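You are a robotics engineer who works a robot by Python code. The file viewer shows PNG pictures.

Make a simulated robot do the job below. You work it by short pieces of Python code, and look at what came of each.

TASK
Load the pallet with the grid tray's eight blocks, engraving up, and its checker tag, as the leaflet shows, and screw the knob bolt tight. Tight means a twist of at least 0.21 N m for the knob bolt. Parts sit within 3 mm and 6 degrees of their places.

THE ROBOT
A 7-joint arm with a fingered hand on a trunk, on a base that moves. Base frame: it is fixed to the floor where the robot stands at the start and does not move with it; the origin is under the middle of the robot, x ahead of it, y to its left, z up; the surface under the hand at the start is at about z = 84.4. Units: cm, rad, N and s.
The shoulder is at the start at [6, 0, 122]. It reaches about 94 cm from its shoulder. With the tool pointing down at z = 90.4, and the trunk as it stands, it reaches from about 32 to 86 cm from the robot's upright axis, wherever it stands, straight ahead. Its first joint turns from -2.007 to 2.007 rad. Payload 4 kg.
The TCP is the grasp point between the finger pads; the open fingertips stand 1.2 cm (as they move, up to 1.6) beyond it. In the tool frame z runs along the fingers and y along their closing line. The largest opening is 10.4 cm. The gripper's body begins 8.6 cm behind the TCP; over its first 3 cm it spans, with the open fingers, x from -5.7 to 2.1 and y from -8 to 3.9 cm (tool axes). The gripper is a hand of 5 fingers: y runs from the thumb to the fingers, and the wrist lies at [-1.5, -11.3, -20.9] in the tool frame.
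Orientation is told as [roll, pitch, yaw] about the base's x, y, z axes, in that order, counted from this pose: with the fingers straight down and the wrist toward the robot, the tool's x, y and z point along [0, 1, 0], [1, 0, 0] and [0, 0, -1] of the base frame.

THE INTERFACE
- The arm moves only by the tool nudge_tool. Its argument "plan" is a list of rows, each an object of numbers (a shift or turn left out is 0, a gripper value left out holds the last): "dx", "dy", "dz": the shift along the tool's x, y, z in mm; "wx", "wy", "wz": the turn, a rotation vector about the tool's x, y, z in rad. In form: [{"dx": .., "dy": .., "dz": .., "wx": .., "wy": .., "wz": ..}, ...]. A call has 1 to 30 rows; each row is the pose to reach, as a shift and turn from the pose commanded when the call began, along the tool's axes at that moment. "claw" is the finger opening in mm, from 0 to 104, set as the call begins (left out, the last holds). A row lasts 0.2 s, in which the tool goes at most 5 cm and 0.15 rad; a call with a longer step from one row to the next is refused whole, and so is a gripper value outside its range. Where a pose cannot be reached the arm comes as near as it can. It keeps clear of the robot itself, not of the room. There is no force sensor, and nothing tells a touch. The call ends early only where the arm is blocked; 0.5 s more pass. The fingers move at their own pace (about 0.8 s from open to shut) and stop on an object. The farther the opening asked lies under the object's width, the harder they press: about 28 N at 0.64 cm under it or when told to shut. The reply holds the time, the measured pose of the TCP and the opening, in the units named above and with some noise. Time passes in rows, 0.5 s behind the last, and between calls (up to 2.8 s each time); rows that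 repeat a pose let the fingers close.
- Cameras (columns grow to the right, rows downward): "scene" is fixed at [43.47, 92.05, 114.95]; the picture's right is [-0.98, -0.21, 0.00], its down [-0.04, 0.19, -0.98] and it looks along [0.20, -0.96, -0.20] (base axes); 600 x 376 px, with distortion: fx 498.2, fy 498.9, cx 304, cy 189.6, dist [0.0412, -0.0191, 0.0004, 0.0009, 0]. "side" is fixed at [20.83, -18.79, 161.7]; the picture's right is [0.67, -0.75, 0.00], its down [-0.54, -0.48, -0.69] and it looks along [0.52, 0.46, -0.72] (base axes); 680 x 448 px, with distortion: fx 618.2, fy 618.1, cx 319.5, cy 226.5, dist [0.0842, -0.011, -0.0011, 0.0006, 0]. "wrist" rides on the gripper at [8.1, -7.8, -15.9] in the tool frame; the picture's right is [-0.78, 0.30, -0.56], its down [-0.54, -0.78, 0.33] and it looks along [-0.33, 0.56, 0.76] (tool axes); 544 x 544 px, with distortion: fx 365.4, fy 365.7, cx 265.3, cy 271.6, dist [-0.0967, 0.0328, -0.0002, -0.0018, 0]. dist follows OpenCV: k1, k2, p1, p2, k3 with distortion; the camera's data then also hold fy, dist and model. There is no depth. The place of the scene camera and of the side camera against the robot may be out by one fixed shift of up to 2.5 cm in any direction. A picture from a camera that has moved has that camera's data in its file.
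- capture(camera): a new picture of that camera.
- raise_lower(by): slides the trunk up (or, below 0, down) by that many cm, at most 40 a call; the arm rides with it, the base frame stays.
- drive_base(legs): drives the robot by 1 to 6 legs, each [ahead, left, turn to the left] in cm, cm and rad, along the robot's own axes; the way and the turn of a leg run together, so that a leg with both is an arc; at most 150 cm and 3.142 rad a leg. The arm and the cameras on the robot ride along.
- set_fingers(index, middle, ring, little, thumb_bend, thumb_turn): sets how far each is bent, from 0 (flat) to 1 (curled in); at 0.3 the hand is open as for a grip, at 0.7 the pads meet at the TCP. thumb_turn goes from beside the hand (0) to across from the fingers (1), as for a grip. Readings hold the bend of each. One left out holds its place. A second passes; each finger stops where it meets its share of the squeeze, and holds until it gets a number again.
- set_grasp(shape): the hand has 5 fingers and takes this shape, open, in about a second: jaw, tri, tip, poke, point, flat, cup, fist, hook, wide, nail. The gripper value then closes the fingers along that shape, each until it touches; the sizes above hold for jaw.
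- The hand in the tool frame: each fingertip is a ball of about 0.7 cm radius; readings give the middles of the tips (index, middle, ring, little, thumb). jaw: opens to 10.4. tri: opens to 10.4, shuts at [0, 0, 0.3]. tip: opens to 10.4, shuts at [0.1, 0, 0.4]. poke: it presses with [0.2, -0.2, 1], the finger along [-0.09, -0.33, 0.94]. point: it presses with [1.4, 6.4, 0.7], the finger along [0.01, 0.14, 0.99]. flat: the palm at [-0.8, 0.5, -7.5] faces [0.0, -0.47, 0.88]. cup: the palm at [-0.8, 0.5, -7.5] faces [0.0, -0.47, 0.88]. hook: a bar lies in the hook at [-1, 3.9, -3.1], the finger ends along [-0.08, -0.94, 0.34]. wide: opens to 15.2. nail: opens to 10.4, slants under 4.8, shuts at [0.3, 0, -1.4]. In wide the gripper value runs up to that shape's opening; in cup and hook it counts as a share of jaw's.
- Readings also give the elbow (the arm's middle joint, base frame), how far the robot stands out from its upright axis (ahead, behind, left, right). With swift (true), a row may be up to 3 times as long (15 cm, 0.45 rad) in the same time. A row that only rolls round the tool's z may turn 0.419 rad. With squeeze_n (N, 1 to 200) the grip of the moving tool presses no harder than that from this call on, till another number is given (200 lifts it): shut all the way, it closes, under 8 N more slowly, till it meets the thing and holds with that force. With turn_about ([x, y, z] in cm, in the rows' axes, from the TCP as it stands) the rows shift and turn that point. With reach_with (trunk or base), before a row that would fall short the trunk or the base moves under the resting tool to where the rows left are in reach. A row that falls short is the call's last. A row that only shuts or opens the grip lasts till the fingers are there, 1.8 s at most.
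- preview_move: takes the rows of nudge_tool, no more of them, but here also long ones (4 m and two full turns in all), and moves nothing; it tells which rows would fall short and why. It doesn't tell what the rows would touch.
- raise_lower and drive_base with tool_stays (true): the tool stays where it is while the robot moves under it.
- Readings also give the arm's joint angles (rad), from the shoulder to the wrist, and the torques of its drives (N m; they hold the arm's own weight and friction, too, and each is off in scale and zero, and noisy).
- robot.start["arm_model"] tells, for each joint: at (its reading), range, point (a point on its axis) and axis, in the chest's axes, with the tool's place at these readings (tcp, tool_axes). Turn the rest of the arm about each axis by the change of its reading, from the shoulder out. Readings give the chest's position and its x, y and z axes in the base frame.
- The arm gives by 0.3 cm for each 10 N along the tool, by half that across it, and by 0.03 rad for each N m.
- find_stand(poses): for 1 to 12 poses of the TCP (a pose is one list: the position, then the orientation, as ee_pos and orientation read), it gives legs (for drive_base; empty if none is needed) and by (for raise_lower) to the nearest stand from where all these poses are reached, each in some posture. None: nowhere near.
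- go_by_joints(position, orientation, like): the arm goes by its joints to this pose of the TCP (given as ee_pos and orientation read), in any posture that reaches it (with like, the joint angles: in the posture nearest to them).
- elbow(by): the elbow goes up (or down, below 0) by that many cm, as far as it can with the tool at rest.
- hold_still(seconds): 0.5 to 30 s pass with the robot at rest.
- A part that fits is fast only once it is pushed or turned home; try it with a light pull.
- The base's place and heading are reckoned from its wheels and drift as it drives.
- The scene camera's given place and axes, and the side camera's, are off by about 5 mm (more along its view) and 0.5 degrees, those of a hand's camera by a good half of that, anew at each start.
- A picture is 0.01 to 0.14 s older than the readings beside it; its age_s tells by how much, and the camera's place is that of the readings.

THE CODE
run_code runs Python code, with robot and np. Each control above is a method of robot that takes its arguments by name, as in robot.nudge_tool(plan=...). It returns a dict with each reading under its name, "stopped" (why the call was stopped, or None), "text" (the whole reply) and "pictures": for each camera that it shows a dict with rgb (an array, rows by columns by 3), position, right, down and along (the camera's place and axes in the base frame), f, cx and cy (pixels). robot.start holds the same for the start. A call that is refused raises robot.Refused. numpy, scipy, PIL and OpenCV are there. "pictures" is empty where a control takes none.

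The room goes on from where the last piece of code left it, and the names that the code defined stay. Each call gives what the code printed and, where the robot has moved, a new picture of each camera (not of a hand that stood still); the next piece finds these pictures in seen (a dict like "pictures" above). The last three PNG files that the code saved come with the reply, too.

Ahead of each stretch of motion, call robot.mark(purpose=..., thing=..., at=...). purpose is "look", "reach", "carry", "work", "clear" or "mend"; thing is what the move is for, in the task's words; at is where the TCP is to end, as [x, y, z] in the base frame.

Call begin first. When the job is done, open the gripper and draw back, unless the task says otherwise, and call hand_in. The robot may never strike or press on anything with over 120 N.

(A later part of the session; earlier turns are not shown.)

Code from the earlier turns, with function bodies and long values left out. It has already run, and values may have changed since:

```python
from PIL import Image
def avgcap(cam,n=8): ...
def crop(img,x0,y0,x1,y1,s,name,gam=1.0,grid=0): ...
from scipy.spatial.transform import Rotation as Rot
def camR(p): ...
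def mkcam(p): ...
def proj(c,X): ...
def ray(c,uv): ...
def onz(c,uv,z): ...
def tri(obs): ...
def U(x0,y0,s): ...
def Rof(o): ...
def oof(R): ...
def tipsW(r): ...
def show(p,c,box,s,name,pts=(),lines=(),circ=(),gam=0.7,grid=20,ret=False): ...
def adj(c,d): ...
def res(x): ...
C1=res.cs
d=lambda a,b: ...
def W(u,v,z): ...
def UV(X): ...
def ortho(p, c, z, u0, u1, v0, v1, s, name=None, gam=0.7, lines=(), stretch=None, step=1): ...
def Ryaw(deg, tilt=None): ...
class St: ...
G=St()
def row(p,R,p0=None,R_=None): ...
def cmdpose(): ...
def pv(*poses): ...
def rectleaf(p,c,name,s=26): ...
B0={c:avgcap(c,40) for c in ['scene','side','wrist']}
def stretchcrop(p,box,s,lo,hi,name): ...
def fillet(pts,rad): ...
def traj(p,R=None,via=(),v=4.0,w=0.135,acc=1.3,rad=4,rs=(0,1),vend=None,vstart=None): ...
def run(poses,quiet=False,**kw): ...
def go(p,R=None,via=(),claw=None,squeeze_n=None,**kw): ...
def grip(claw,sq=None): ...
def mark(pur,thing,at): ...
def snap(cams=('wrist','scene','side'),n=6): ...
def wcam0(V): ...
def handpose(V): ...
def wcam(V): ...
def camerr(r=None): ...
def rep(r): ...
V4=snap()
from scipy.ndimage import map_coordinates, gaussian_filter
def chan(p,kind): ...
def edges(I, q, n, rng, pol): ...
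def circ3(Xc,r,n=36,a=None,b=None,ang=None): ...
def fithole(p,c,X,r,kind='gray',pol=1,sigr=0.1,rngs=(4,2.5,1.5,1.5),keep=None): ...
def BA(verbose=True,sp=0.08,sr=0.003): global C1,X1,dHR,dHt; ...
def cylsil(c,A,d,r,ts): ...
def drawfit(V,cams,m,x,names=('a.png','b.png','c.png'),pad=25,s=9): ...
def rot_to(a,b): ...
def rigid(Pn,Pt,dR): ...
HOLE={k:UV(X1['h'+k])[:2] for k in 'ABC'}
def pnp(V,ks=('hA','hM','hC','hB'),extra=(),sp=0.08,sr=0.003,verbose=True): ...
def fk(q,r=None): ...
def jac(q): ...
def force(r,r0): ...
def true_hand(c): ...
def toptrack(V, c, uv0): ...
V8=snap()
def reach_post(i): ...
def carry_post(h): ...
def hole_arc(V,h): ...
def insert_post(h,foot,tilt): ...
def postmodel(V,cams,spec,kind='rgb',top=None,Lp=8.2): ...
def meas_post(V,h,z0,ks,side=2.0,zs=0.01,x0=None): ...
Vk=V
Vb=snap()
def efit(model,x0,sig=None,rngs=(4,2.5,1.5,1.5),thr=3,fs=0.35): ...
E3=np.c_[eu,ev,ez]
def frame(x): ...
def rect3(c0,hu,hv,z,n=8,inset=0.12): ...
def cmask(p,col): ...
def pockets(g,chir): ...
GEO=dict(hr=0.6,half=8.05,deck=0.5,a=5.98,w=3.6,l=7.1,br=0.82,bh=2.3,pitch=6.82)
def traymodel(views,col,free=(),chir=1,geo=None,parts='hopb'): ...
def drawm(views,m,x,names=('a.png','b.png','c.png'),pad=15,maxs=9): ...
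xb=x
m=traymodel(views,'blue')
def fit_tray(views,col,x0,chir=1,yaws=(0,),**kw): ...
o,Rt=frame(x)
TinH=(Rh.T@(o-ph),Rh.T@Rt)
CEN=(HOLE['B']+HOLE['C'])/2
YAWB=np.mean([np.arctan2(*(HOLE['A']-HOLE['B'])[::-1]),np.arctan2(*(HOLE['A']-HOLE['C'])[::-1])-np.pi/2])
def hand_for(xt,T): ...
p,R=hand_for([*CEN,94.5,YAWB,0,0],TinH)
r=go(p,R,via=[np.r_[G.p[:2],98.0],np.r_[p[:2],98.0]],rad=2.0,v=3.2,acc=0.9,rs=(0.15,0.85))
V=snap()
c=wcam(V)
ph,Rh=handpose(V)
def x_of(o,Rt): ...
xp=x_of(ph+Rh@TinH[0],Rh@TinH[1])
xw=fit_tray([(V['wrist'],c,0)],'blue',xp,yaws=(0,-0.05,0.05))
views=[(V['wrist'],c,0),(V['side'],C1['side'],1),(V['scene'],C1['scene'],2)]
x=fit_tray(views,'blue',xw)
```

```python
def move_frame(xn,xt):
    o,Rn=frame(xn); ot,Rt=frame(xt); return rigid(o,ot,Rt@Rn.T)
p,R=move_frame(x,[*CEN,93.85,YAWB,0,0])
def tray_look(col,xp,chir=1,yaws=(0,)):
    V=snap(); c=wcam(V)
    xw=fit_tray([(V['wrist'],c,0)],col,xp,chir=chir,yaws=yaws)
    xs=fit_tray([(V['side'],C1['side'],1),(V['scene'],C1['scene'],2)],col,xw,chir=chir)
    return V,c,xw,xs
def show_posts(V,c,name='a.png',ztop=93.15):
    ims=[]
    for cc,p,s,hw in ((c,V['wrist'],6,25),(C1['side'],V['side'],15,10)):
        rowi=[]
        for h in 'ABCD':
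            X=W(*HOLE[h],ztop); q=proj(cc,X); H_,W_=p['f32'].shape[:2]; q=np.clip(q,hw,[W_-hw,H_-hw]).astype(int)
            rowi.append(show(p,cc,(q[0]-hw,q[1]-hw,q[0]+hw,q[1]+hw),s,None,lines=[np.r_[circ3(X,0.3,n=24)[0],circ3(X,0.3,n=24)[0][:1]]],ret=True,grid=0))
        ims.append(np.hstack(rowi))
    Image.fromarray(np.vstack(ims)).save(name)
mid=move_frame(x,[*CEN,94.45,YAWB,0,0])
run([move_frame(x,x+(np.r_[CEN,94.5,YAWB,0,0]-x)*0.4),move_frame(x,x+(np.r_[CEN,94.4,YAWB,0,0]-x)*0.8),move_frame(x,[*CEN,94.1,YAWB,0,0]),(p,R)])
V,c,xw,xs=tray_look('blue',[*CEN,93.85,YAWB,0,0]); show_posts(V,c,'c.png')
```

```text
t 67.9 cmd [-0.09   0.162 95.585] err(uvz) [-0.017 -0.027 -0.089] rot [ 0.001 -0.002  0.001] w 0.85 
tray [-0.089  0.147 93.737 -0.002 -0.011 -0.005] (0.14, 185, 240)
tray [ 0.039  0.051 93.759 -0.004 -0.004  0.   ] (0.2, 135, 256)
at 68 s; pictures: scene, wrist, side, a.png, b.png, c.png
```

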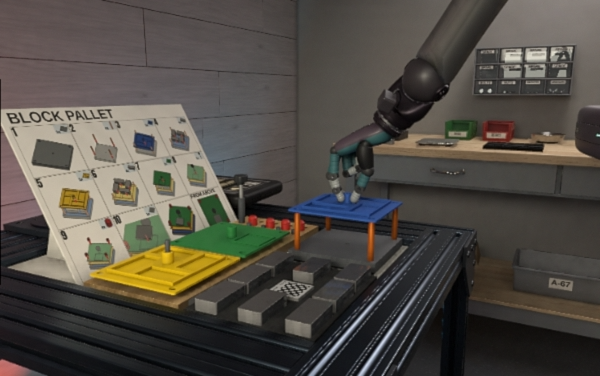

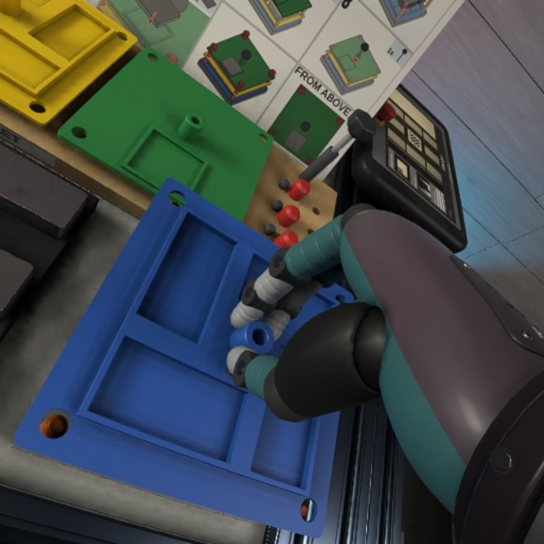

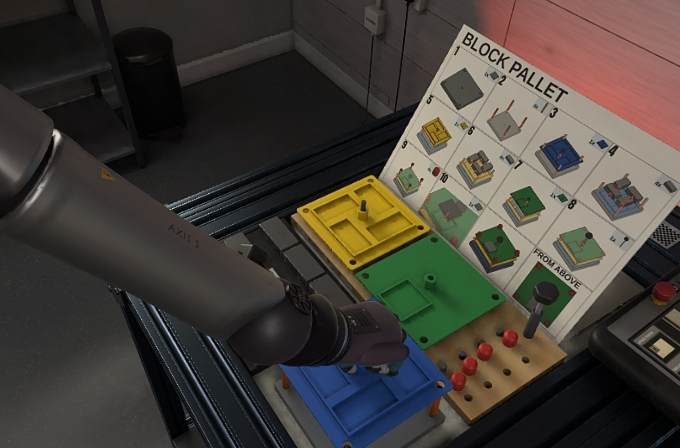

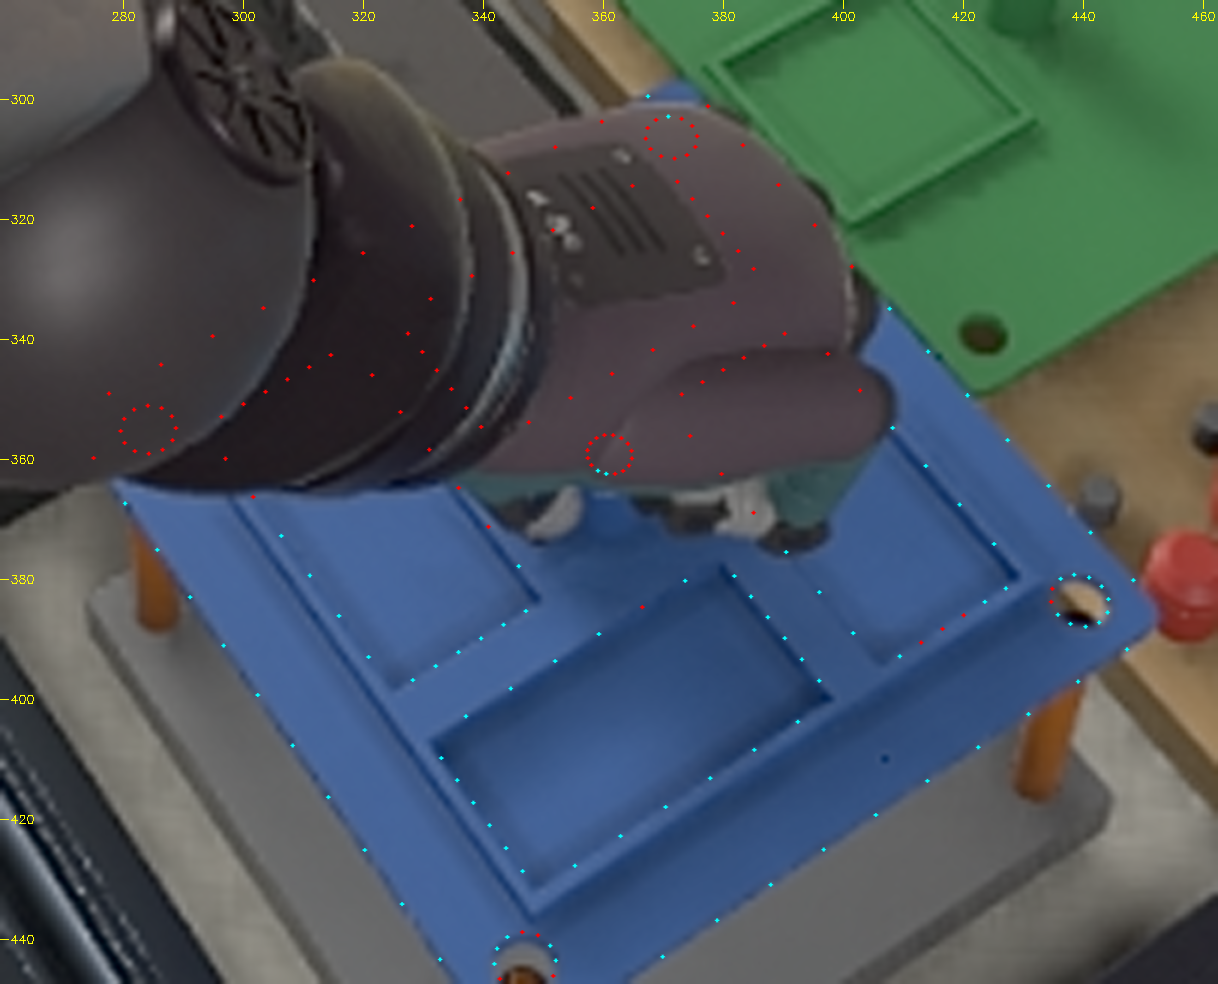

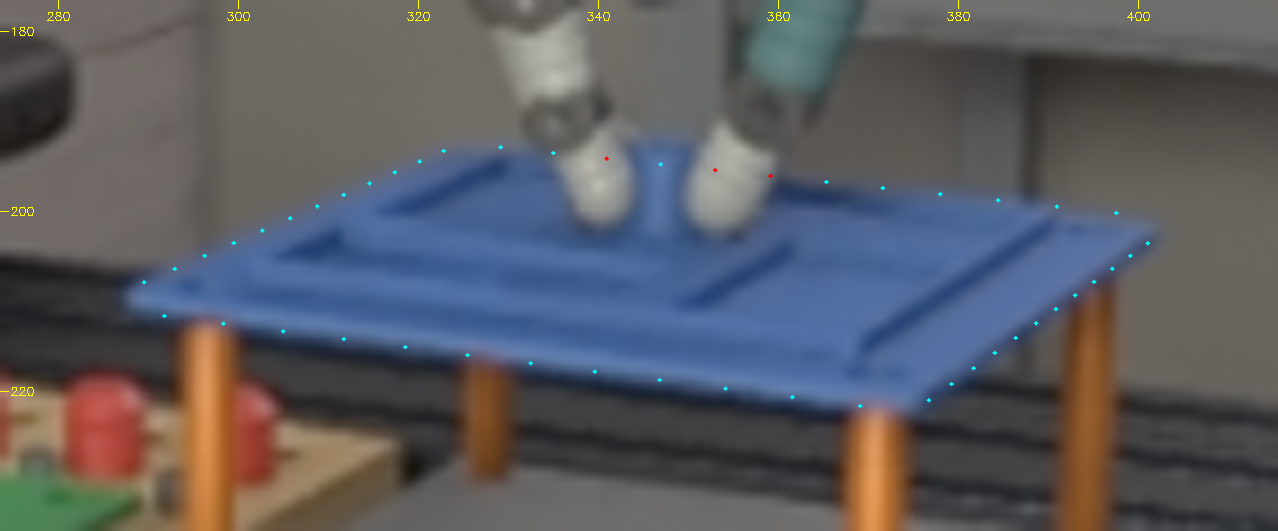

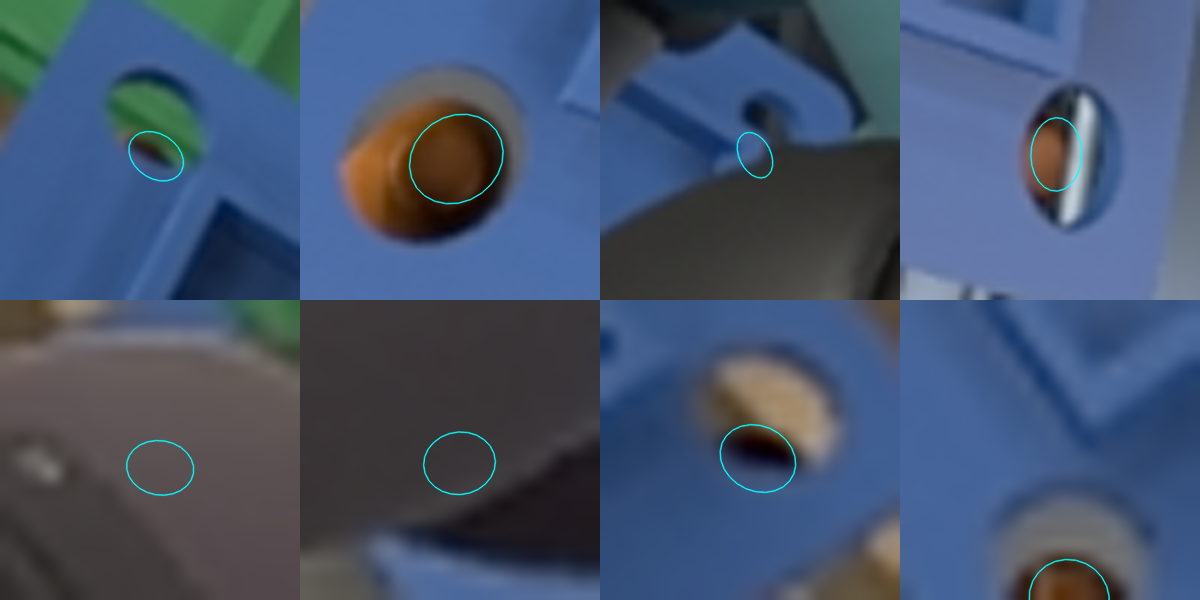

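```python
r0=G.r
xn=np.r_[CEN+[0.02,0.10],93.75,-0.003,-0.007,-0.003]
run([move_frame(xn,[*CEN,z,YAWB,0,0]) for z in (93.65,93.4,93.1,92.7,92.3)])
print(force(G.r,r0)[0],G.r['fingertips'])
V,c,xw,xs=tray_look('blue',[*CEN,92.3,YAWB,0,0]); show_posts(V,c,'c.png')
```

```text
t 69.3 cmd [-0.097  0.067 94.135] err(uvz) [ 0.118 -0.115 -0.002] rot [-0.002  0.    -0.   ] w 0.86 
[-1.48  0.16  1.65] [[0.93, 0.98, 0.38], [-0.73, 1.05, 0.34], [-2.55, -0.43, -6.58], [-3.77, -0.47, -7.07], [0.04, -1.29, 0.21]]
tray [ 0.019 -0.039 92.379  0.004  0.004 -0.016] (0.17, 164, 240)
tray [-0.001 -0.064 92.314  0.005  0.014 -0.016] (0.18, 125, 256)
at 69 s; pictures: scene, wrist, side, a.png, b.png, c.png
```

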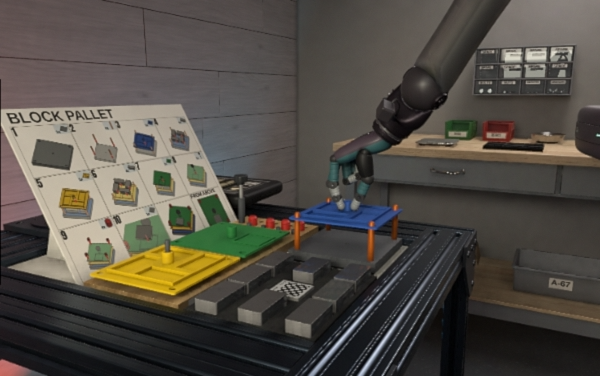

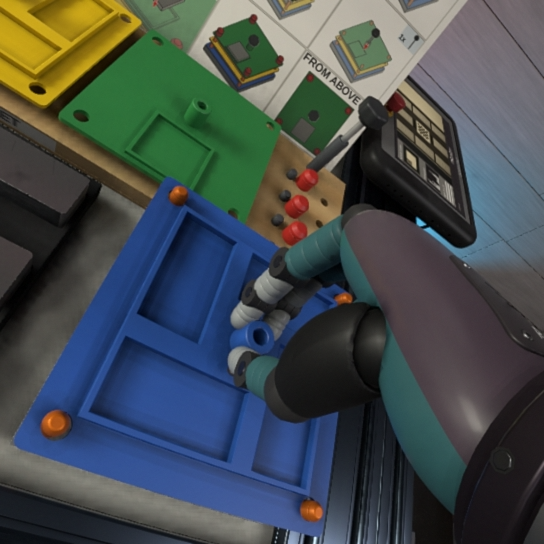

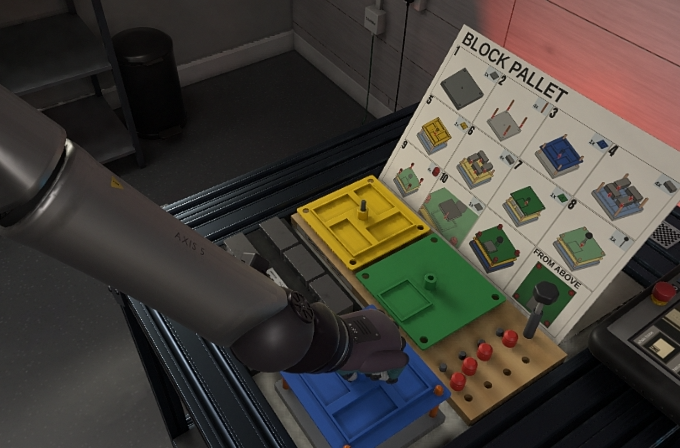

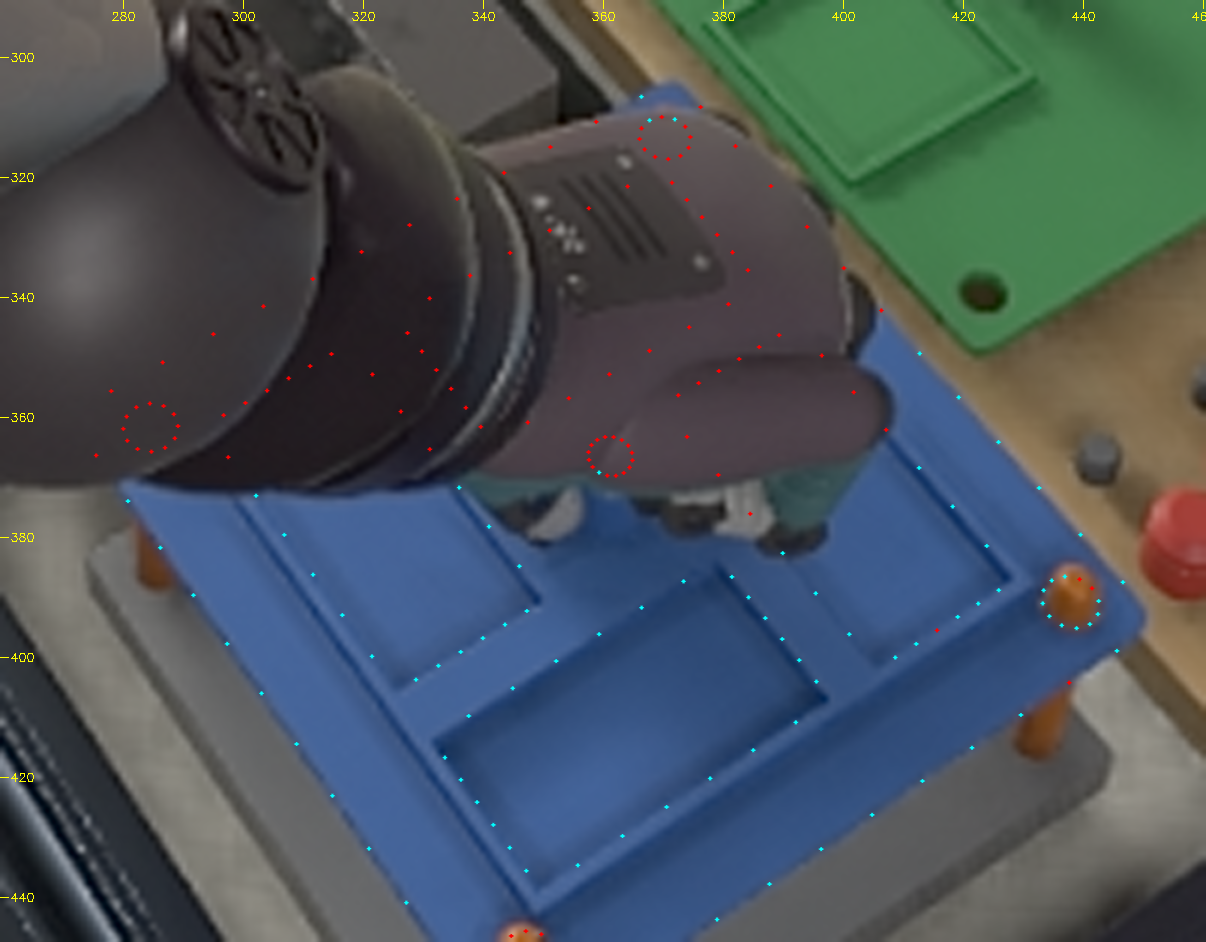

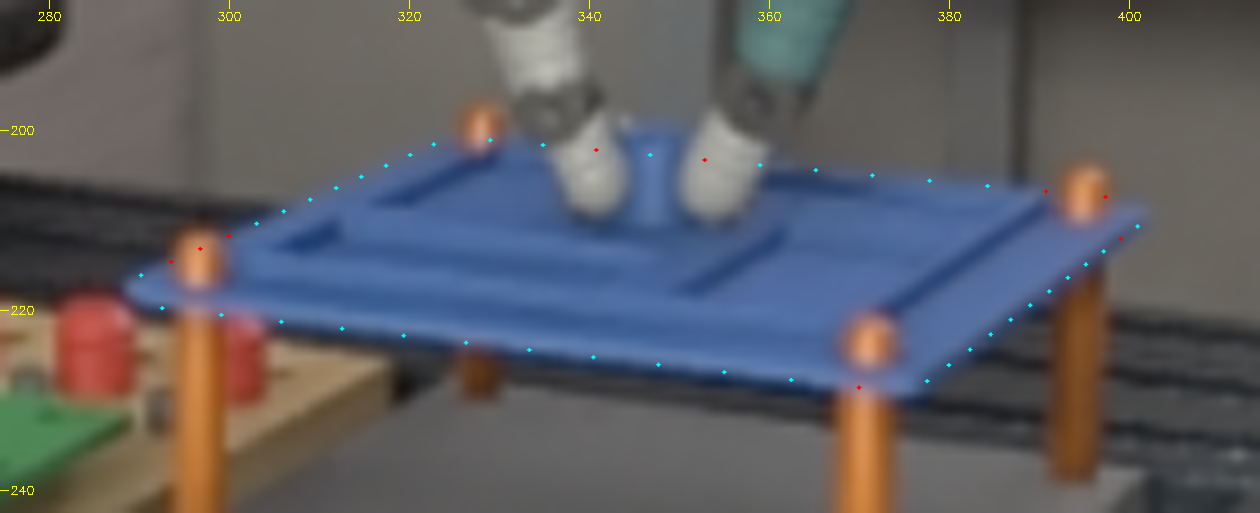

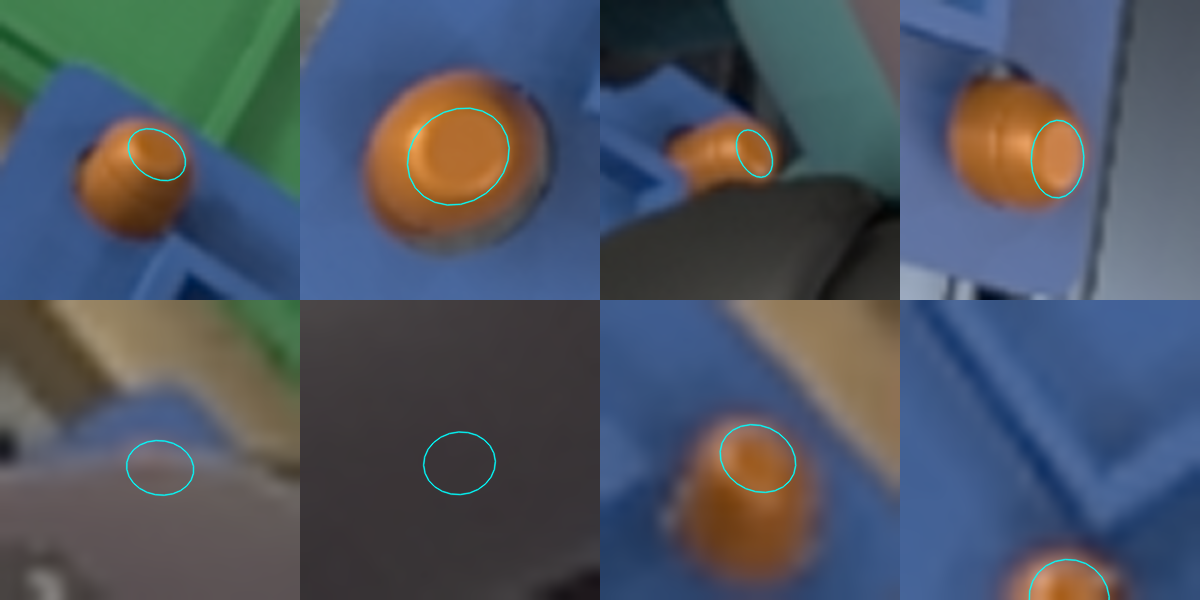

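```python
r0=G.r
go(G.p-[0,0,5.5],v=1.2)
print(force(G.r,r0)[0],G.r['fingertips'])
V,c,xw,xs=tray_look('blue',[*CEN,86.9,YAWB,0,0])
```

```text
t 71.0 cmd [-0.097  0.067 88.635] err(uvz) [ 0.041 -0.065  0.064] rot [-0.001  0.001  0.003] w 0.84 
[-3.726 -1.473  4.216] [[0.89, 0.87, 0.36], [-0.94, 1.11, 0.4], [-2.55, -0.43, -6.58], [-3.77, -0.47, -7.07], [0.04, -1.29, 0.21]]
tray [-0.052 -0.052 86.962 -0.002  0.002  0.   ] (0.17, 155, 240)
tray [ 0.058 -0.148 86.883 -0.006  0.008  0.004] (0.16, 100, 256)
at 71 s; pictures: scene, wrist, side, a.png, b.png
```

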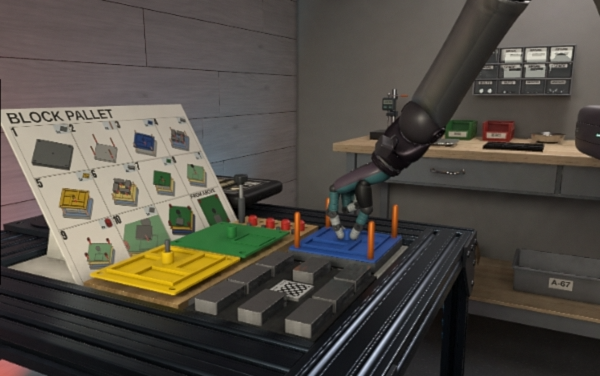

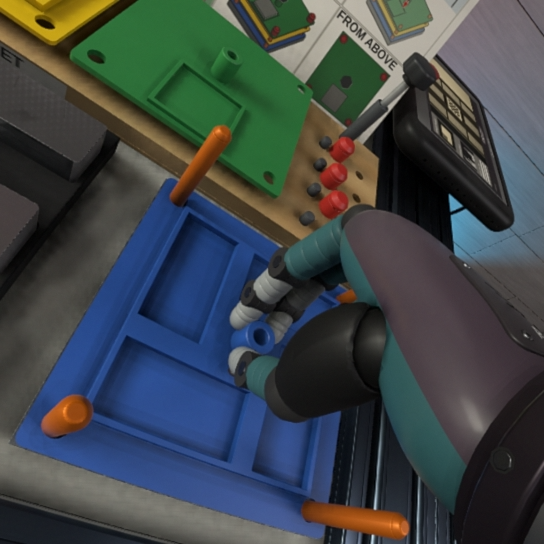

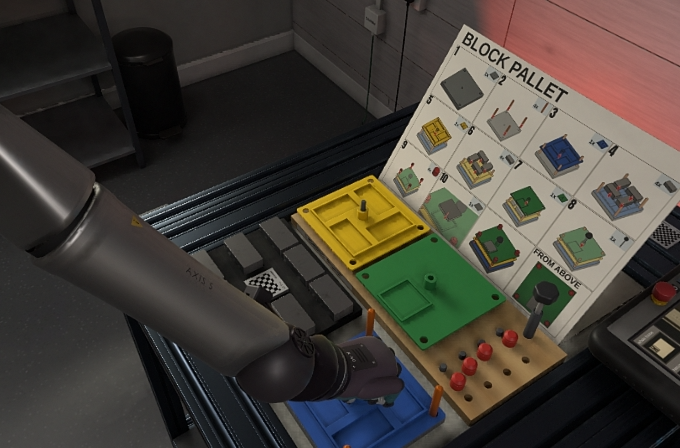

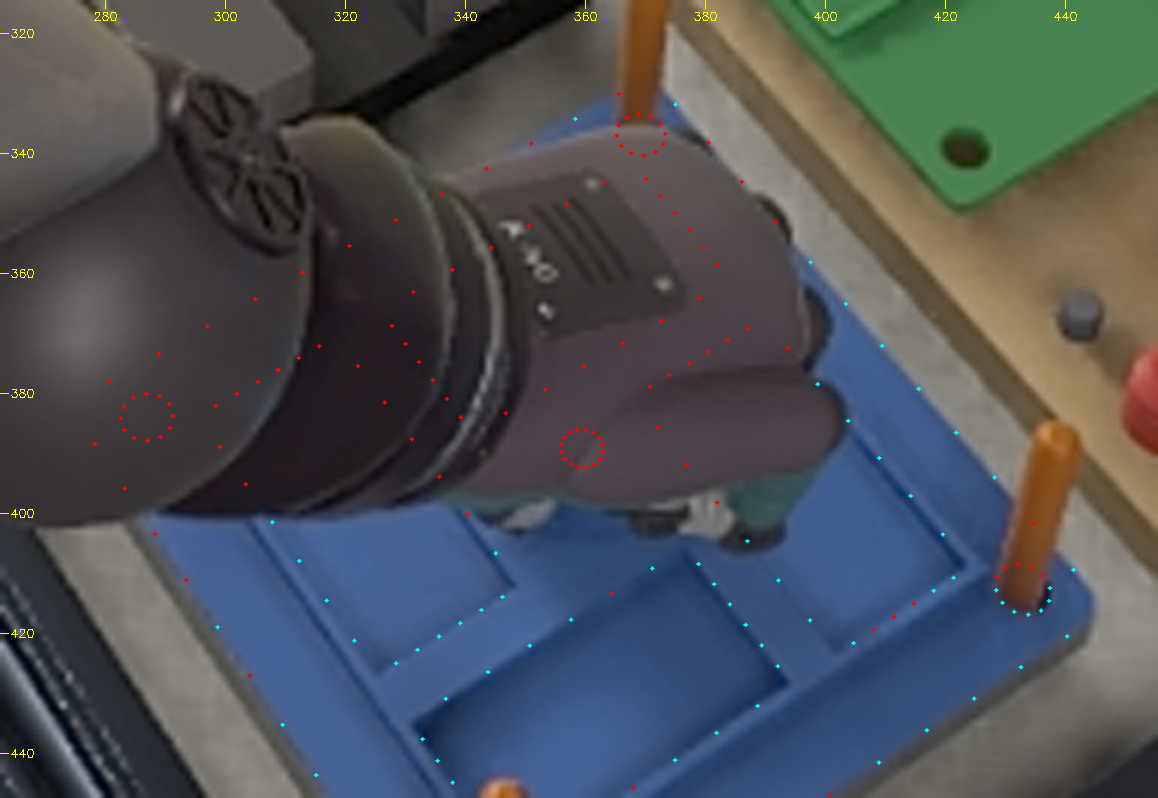

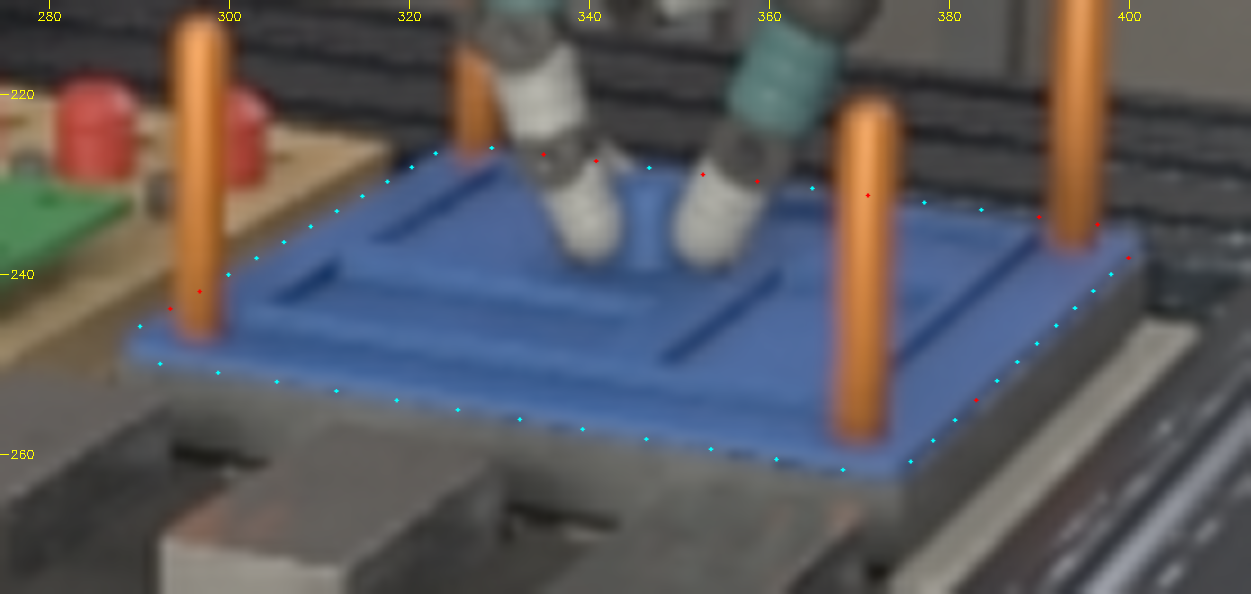

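```python
Vblue=V
BLK={(i,j):np.array([u,v]) for i,u in enumerate((-7.05,-0.33,6.33)) for j,v in enumerate((15.65,23.1,30.55)) if (i,j)!=(1,1)}
mark('clear','blue tray',G.p+[0,0,6])
grip(30)
p=W(*BLK[1,0],90.3)
mark('reach','block',W(*BLK[1,0],87.1))
go(p,Ryaw(0),via=[np.r_[G.p[:2],95.6],np.r_[p[:2],95.6]],rad=3,claw=46)
Vk1=snap(n=16); c=wcam(Vk1); print(G.r['fingertips'])
show(Vk1['wrist'],c,(0,150,330,544),3.4,'a.png',gam=0.6)
ortho(Vk1['wrist'],c,87.5,-10,9,11,28,70,'b.png',stretch=(25,110));
```

```text
t 72.5 cmd [-0.097  0.067 88.635] err(uvz) [ 0.093 -0.218 -0.091] rot [-0.001  0.     0.002] w 3.2 
t 74.9 cmd [-0.33 15.65 90.3 ] err(uvz) [ 0.053 -0.154 -0.109] rot [ 0.002 -0.001  0.001] w 4.55 
[[0.85, 3.03, 0.31], [-0.88, 3.01, 0.39], [-2.5, -0.71, -5.48], [-3.61, -0.76, -6.21], [-0.04, -3.15, 0.32]]
at 75 s; pictures: scene, wrist, side, a.png, b.png
```

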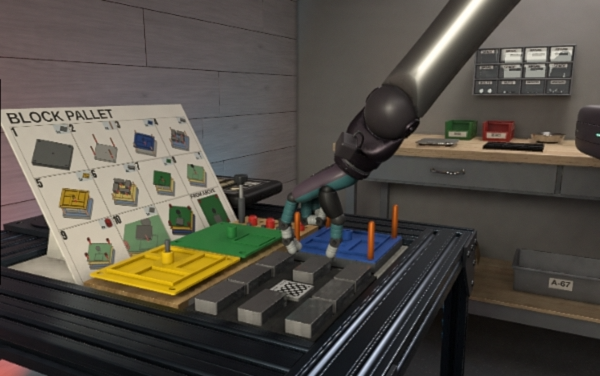

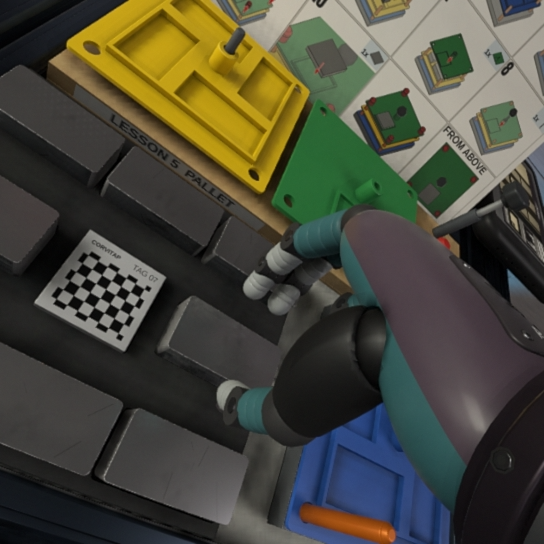

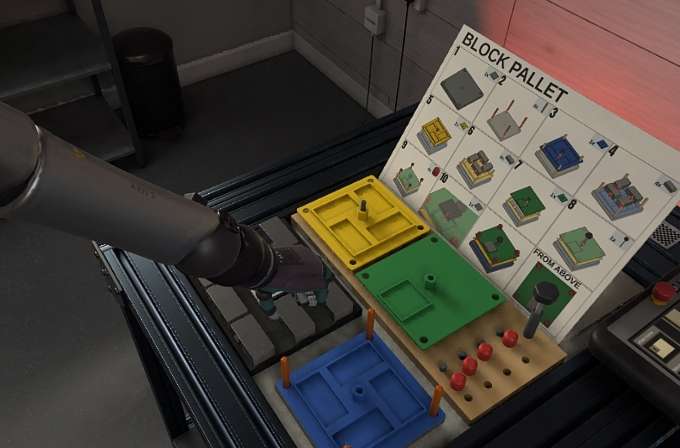

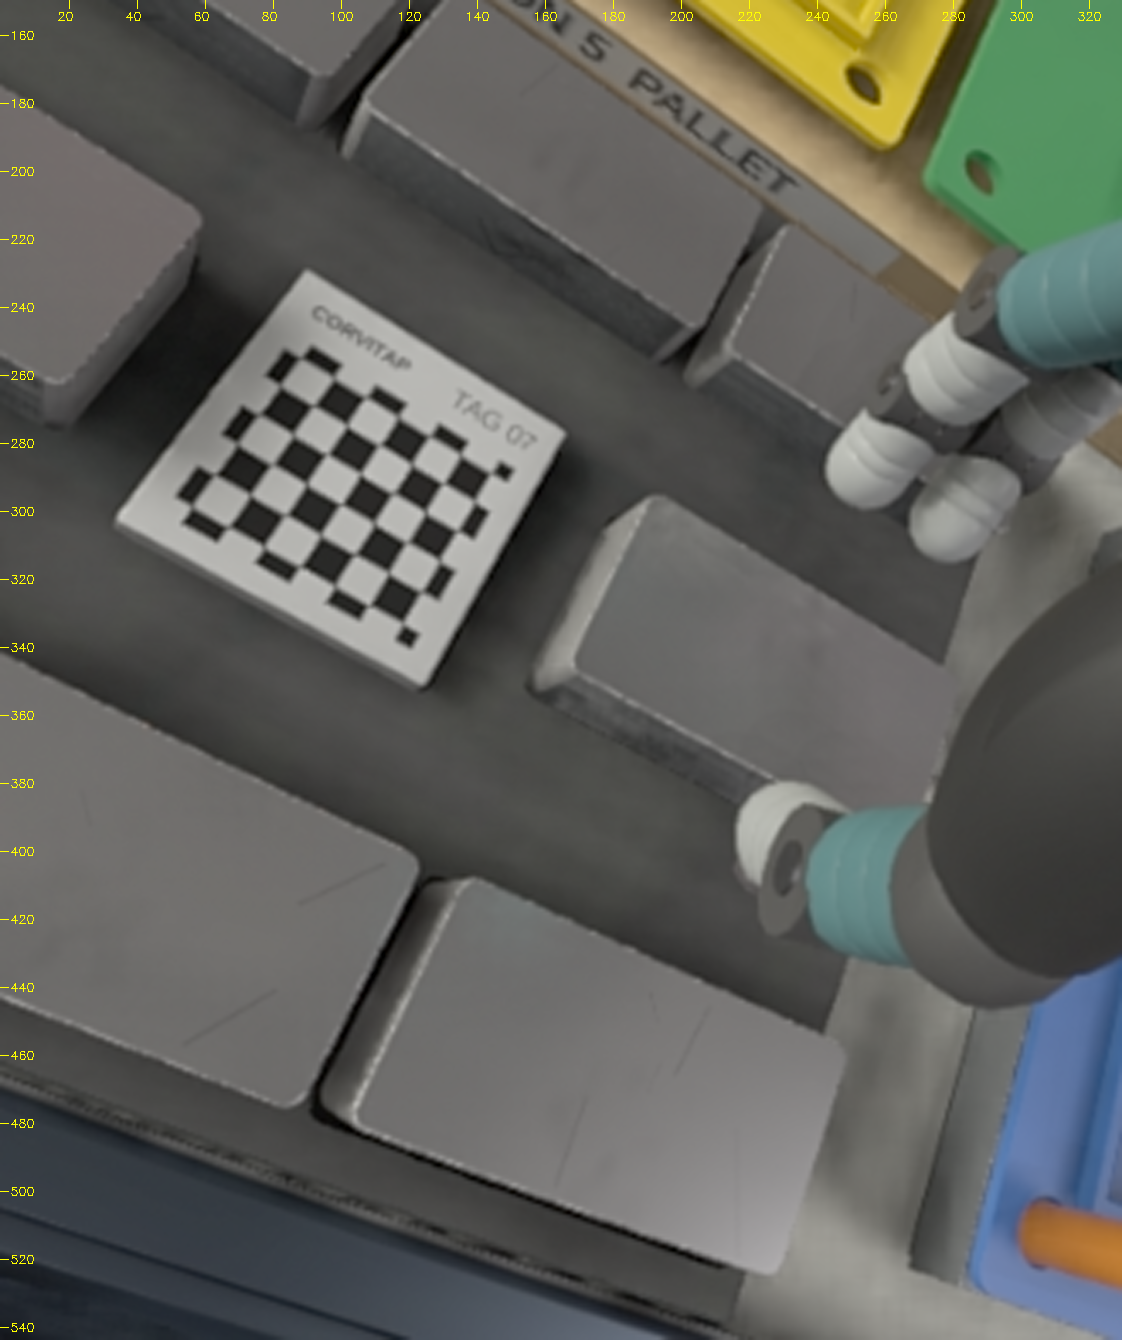

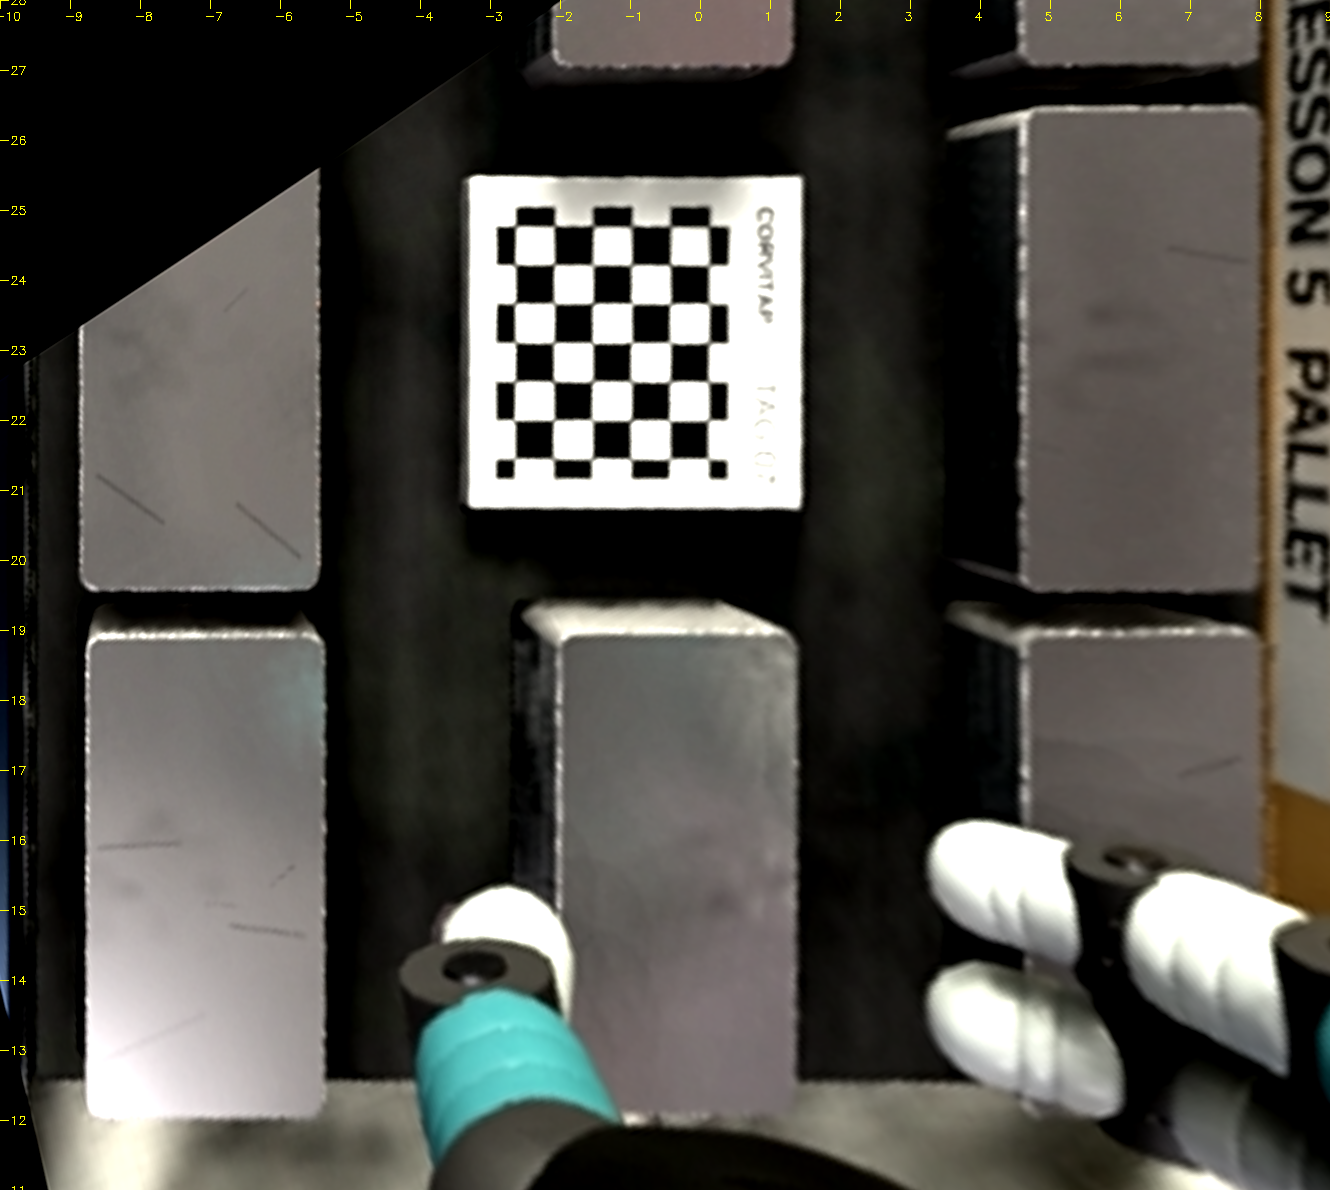

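```python
Vk2=snap(('wrist',),n=40)
def hp(p,c,u0,u1,v0,v1,s,z=87.5,amp=6):
    im,raw=ortho(p,c,z,u0,u1,v0,v1,s)
    g=raw.mean(2); h=gaussian_filter(g,s*0.02)-gaussian_filter(g,s*0.35)
    return np.clip(128+h*128/amp,0,255).astype(np.uint8)
Image.fromarray(hp(Vk2['wrist'],wcam(Vk2),-9.5,8.5,11.5,28,75,amp=4)).save('a.png')
show(Vblue['wrist'],wcam(Vblue),(0,30,140,300),5,'b.png',gam=0.5)
ims=[hp(Vx['wrist'],wcam(Vx),-9.5,8.5,11.5,20,70,amp=4) for Vx in (V4,V8)]
Image.fromarray(np.vstack(ims)).save('c.png')
```

```text
at 75 s; pictures: a.png, b.png, c.png
```

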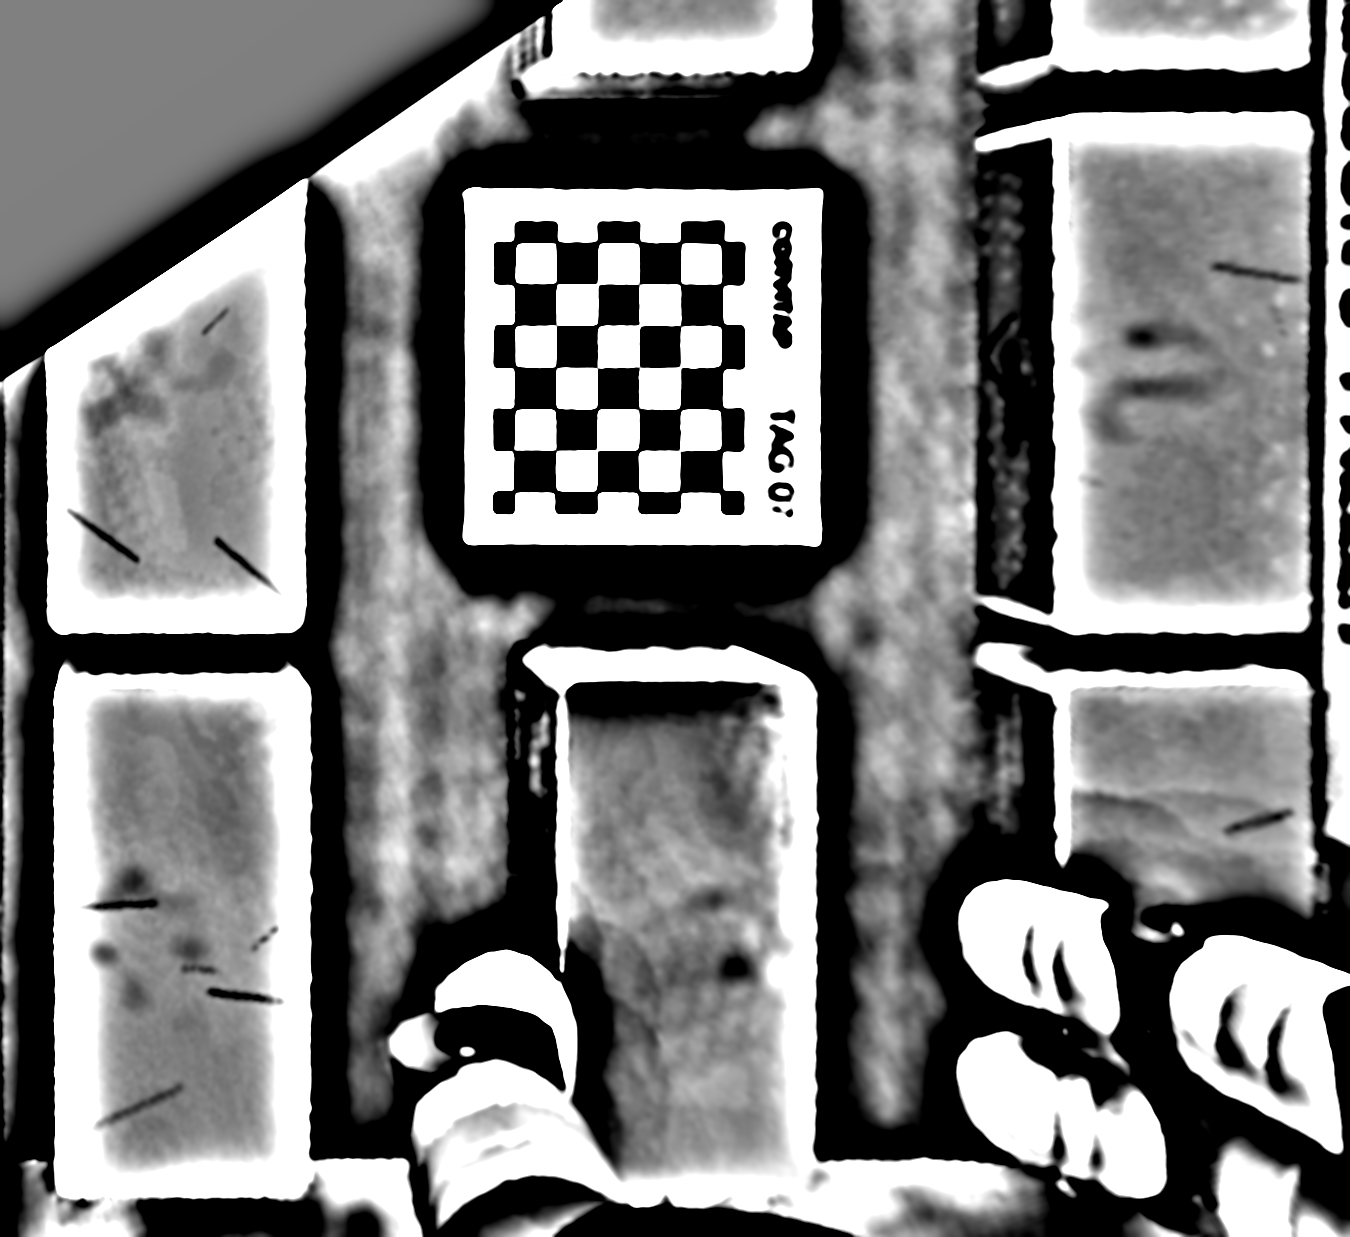

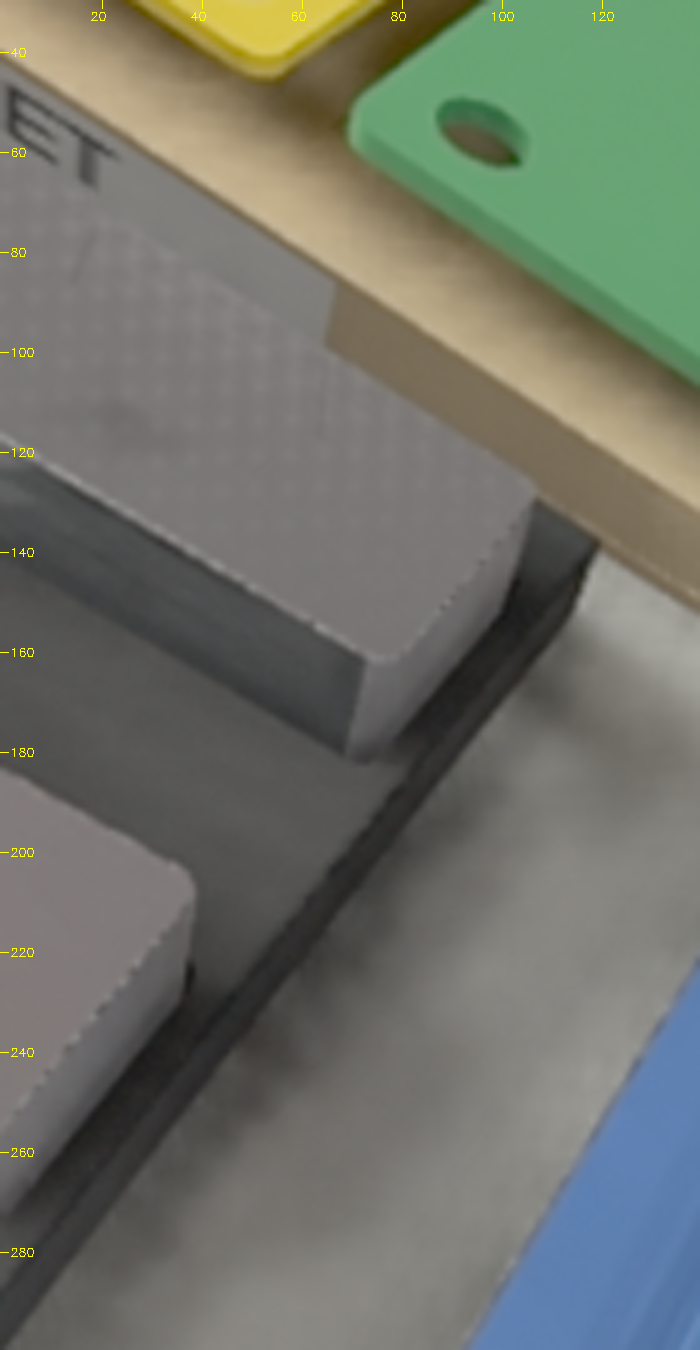

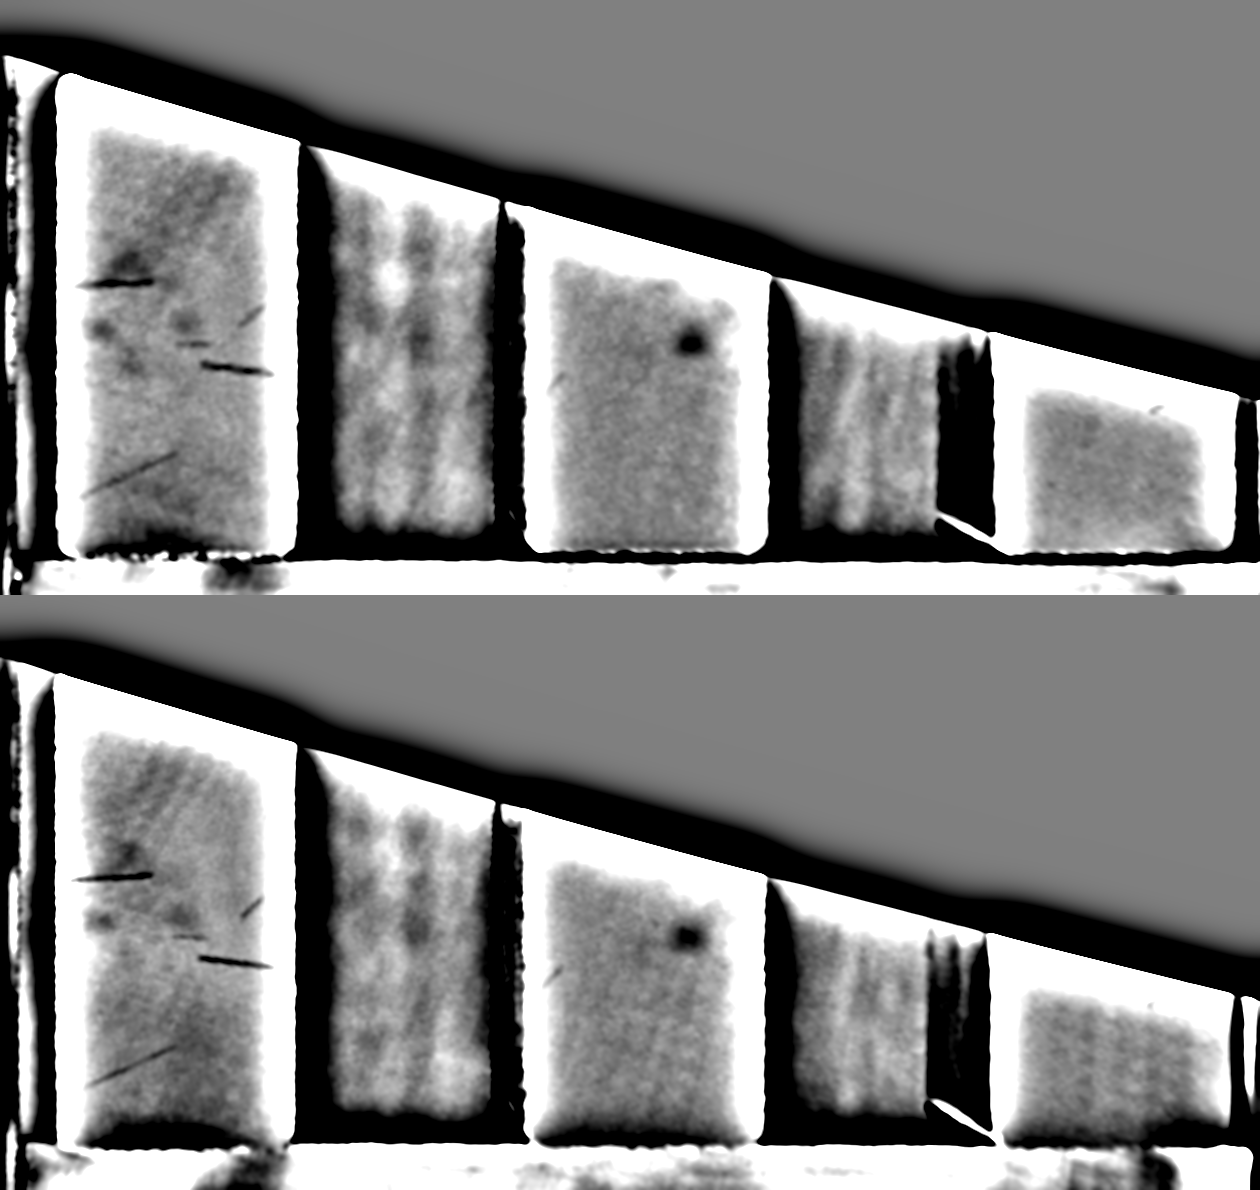

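```python
show(Vk['wrist'],wcam(Vk),(190,0,380,200),6,'a.png',gam=0.8,grid=0)
show(Vb['wrist'],wcam(Vb),(350,150,500,240),8,'b.png',gam=0.7,grid=0)
show(B0['side'],C1['side'],(580,155,680,230),12,'c.png',gam=0.7,grid=0)
```

```text
at 75 s; pictures: a.png, b.png, c.png
```

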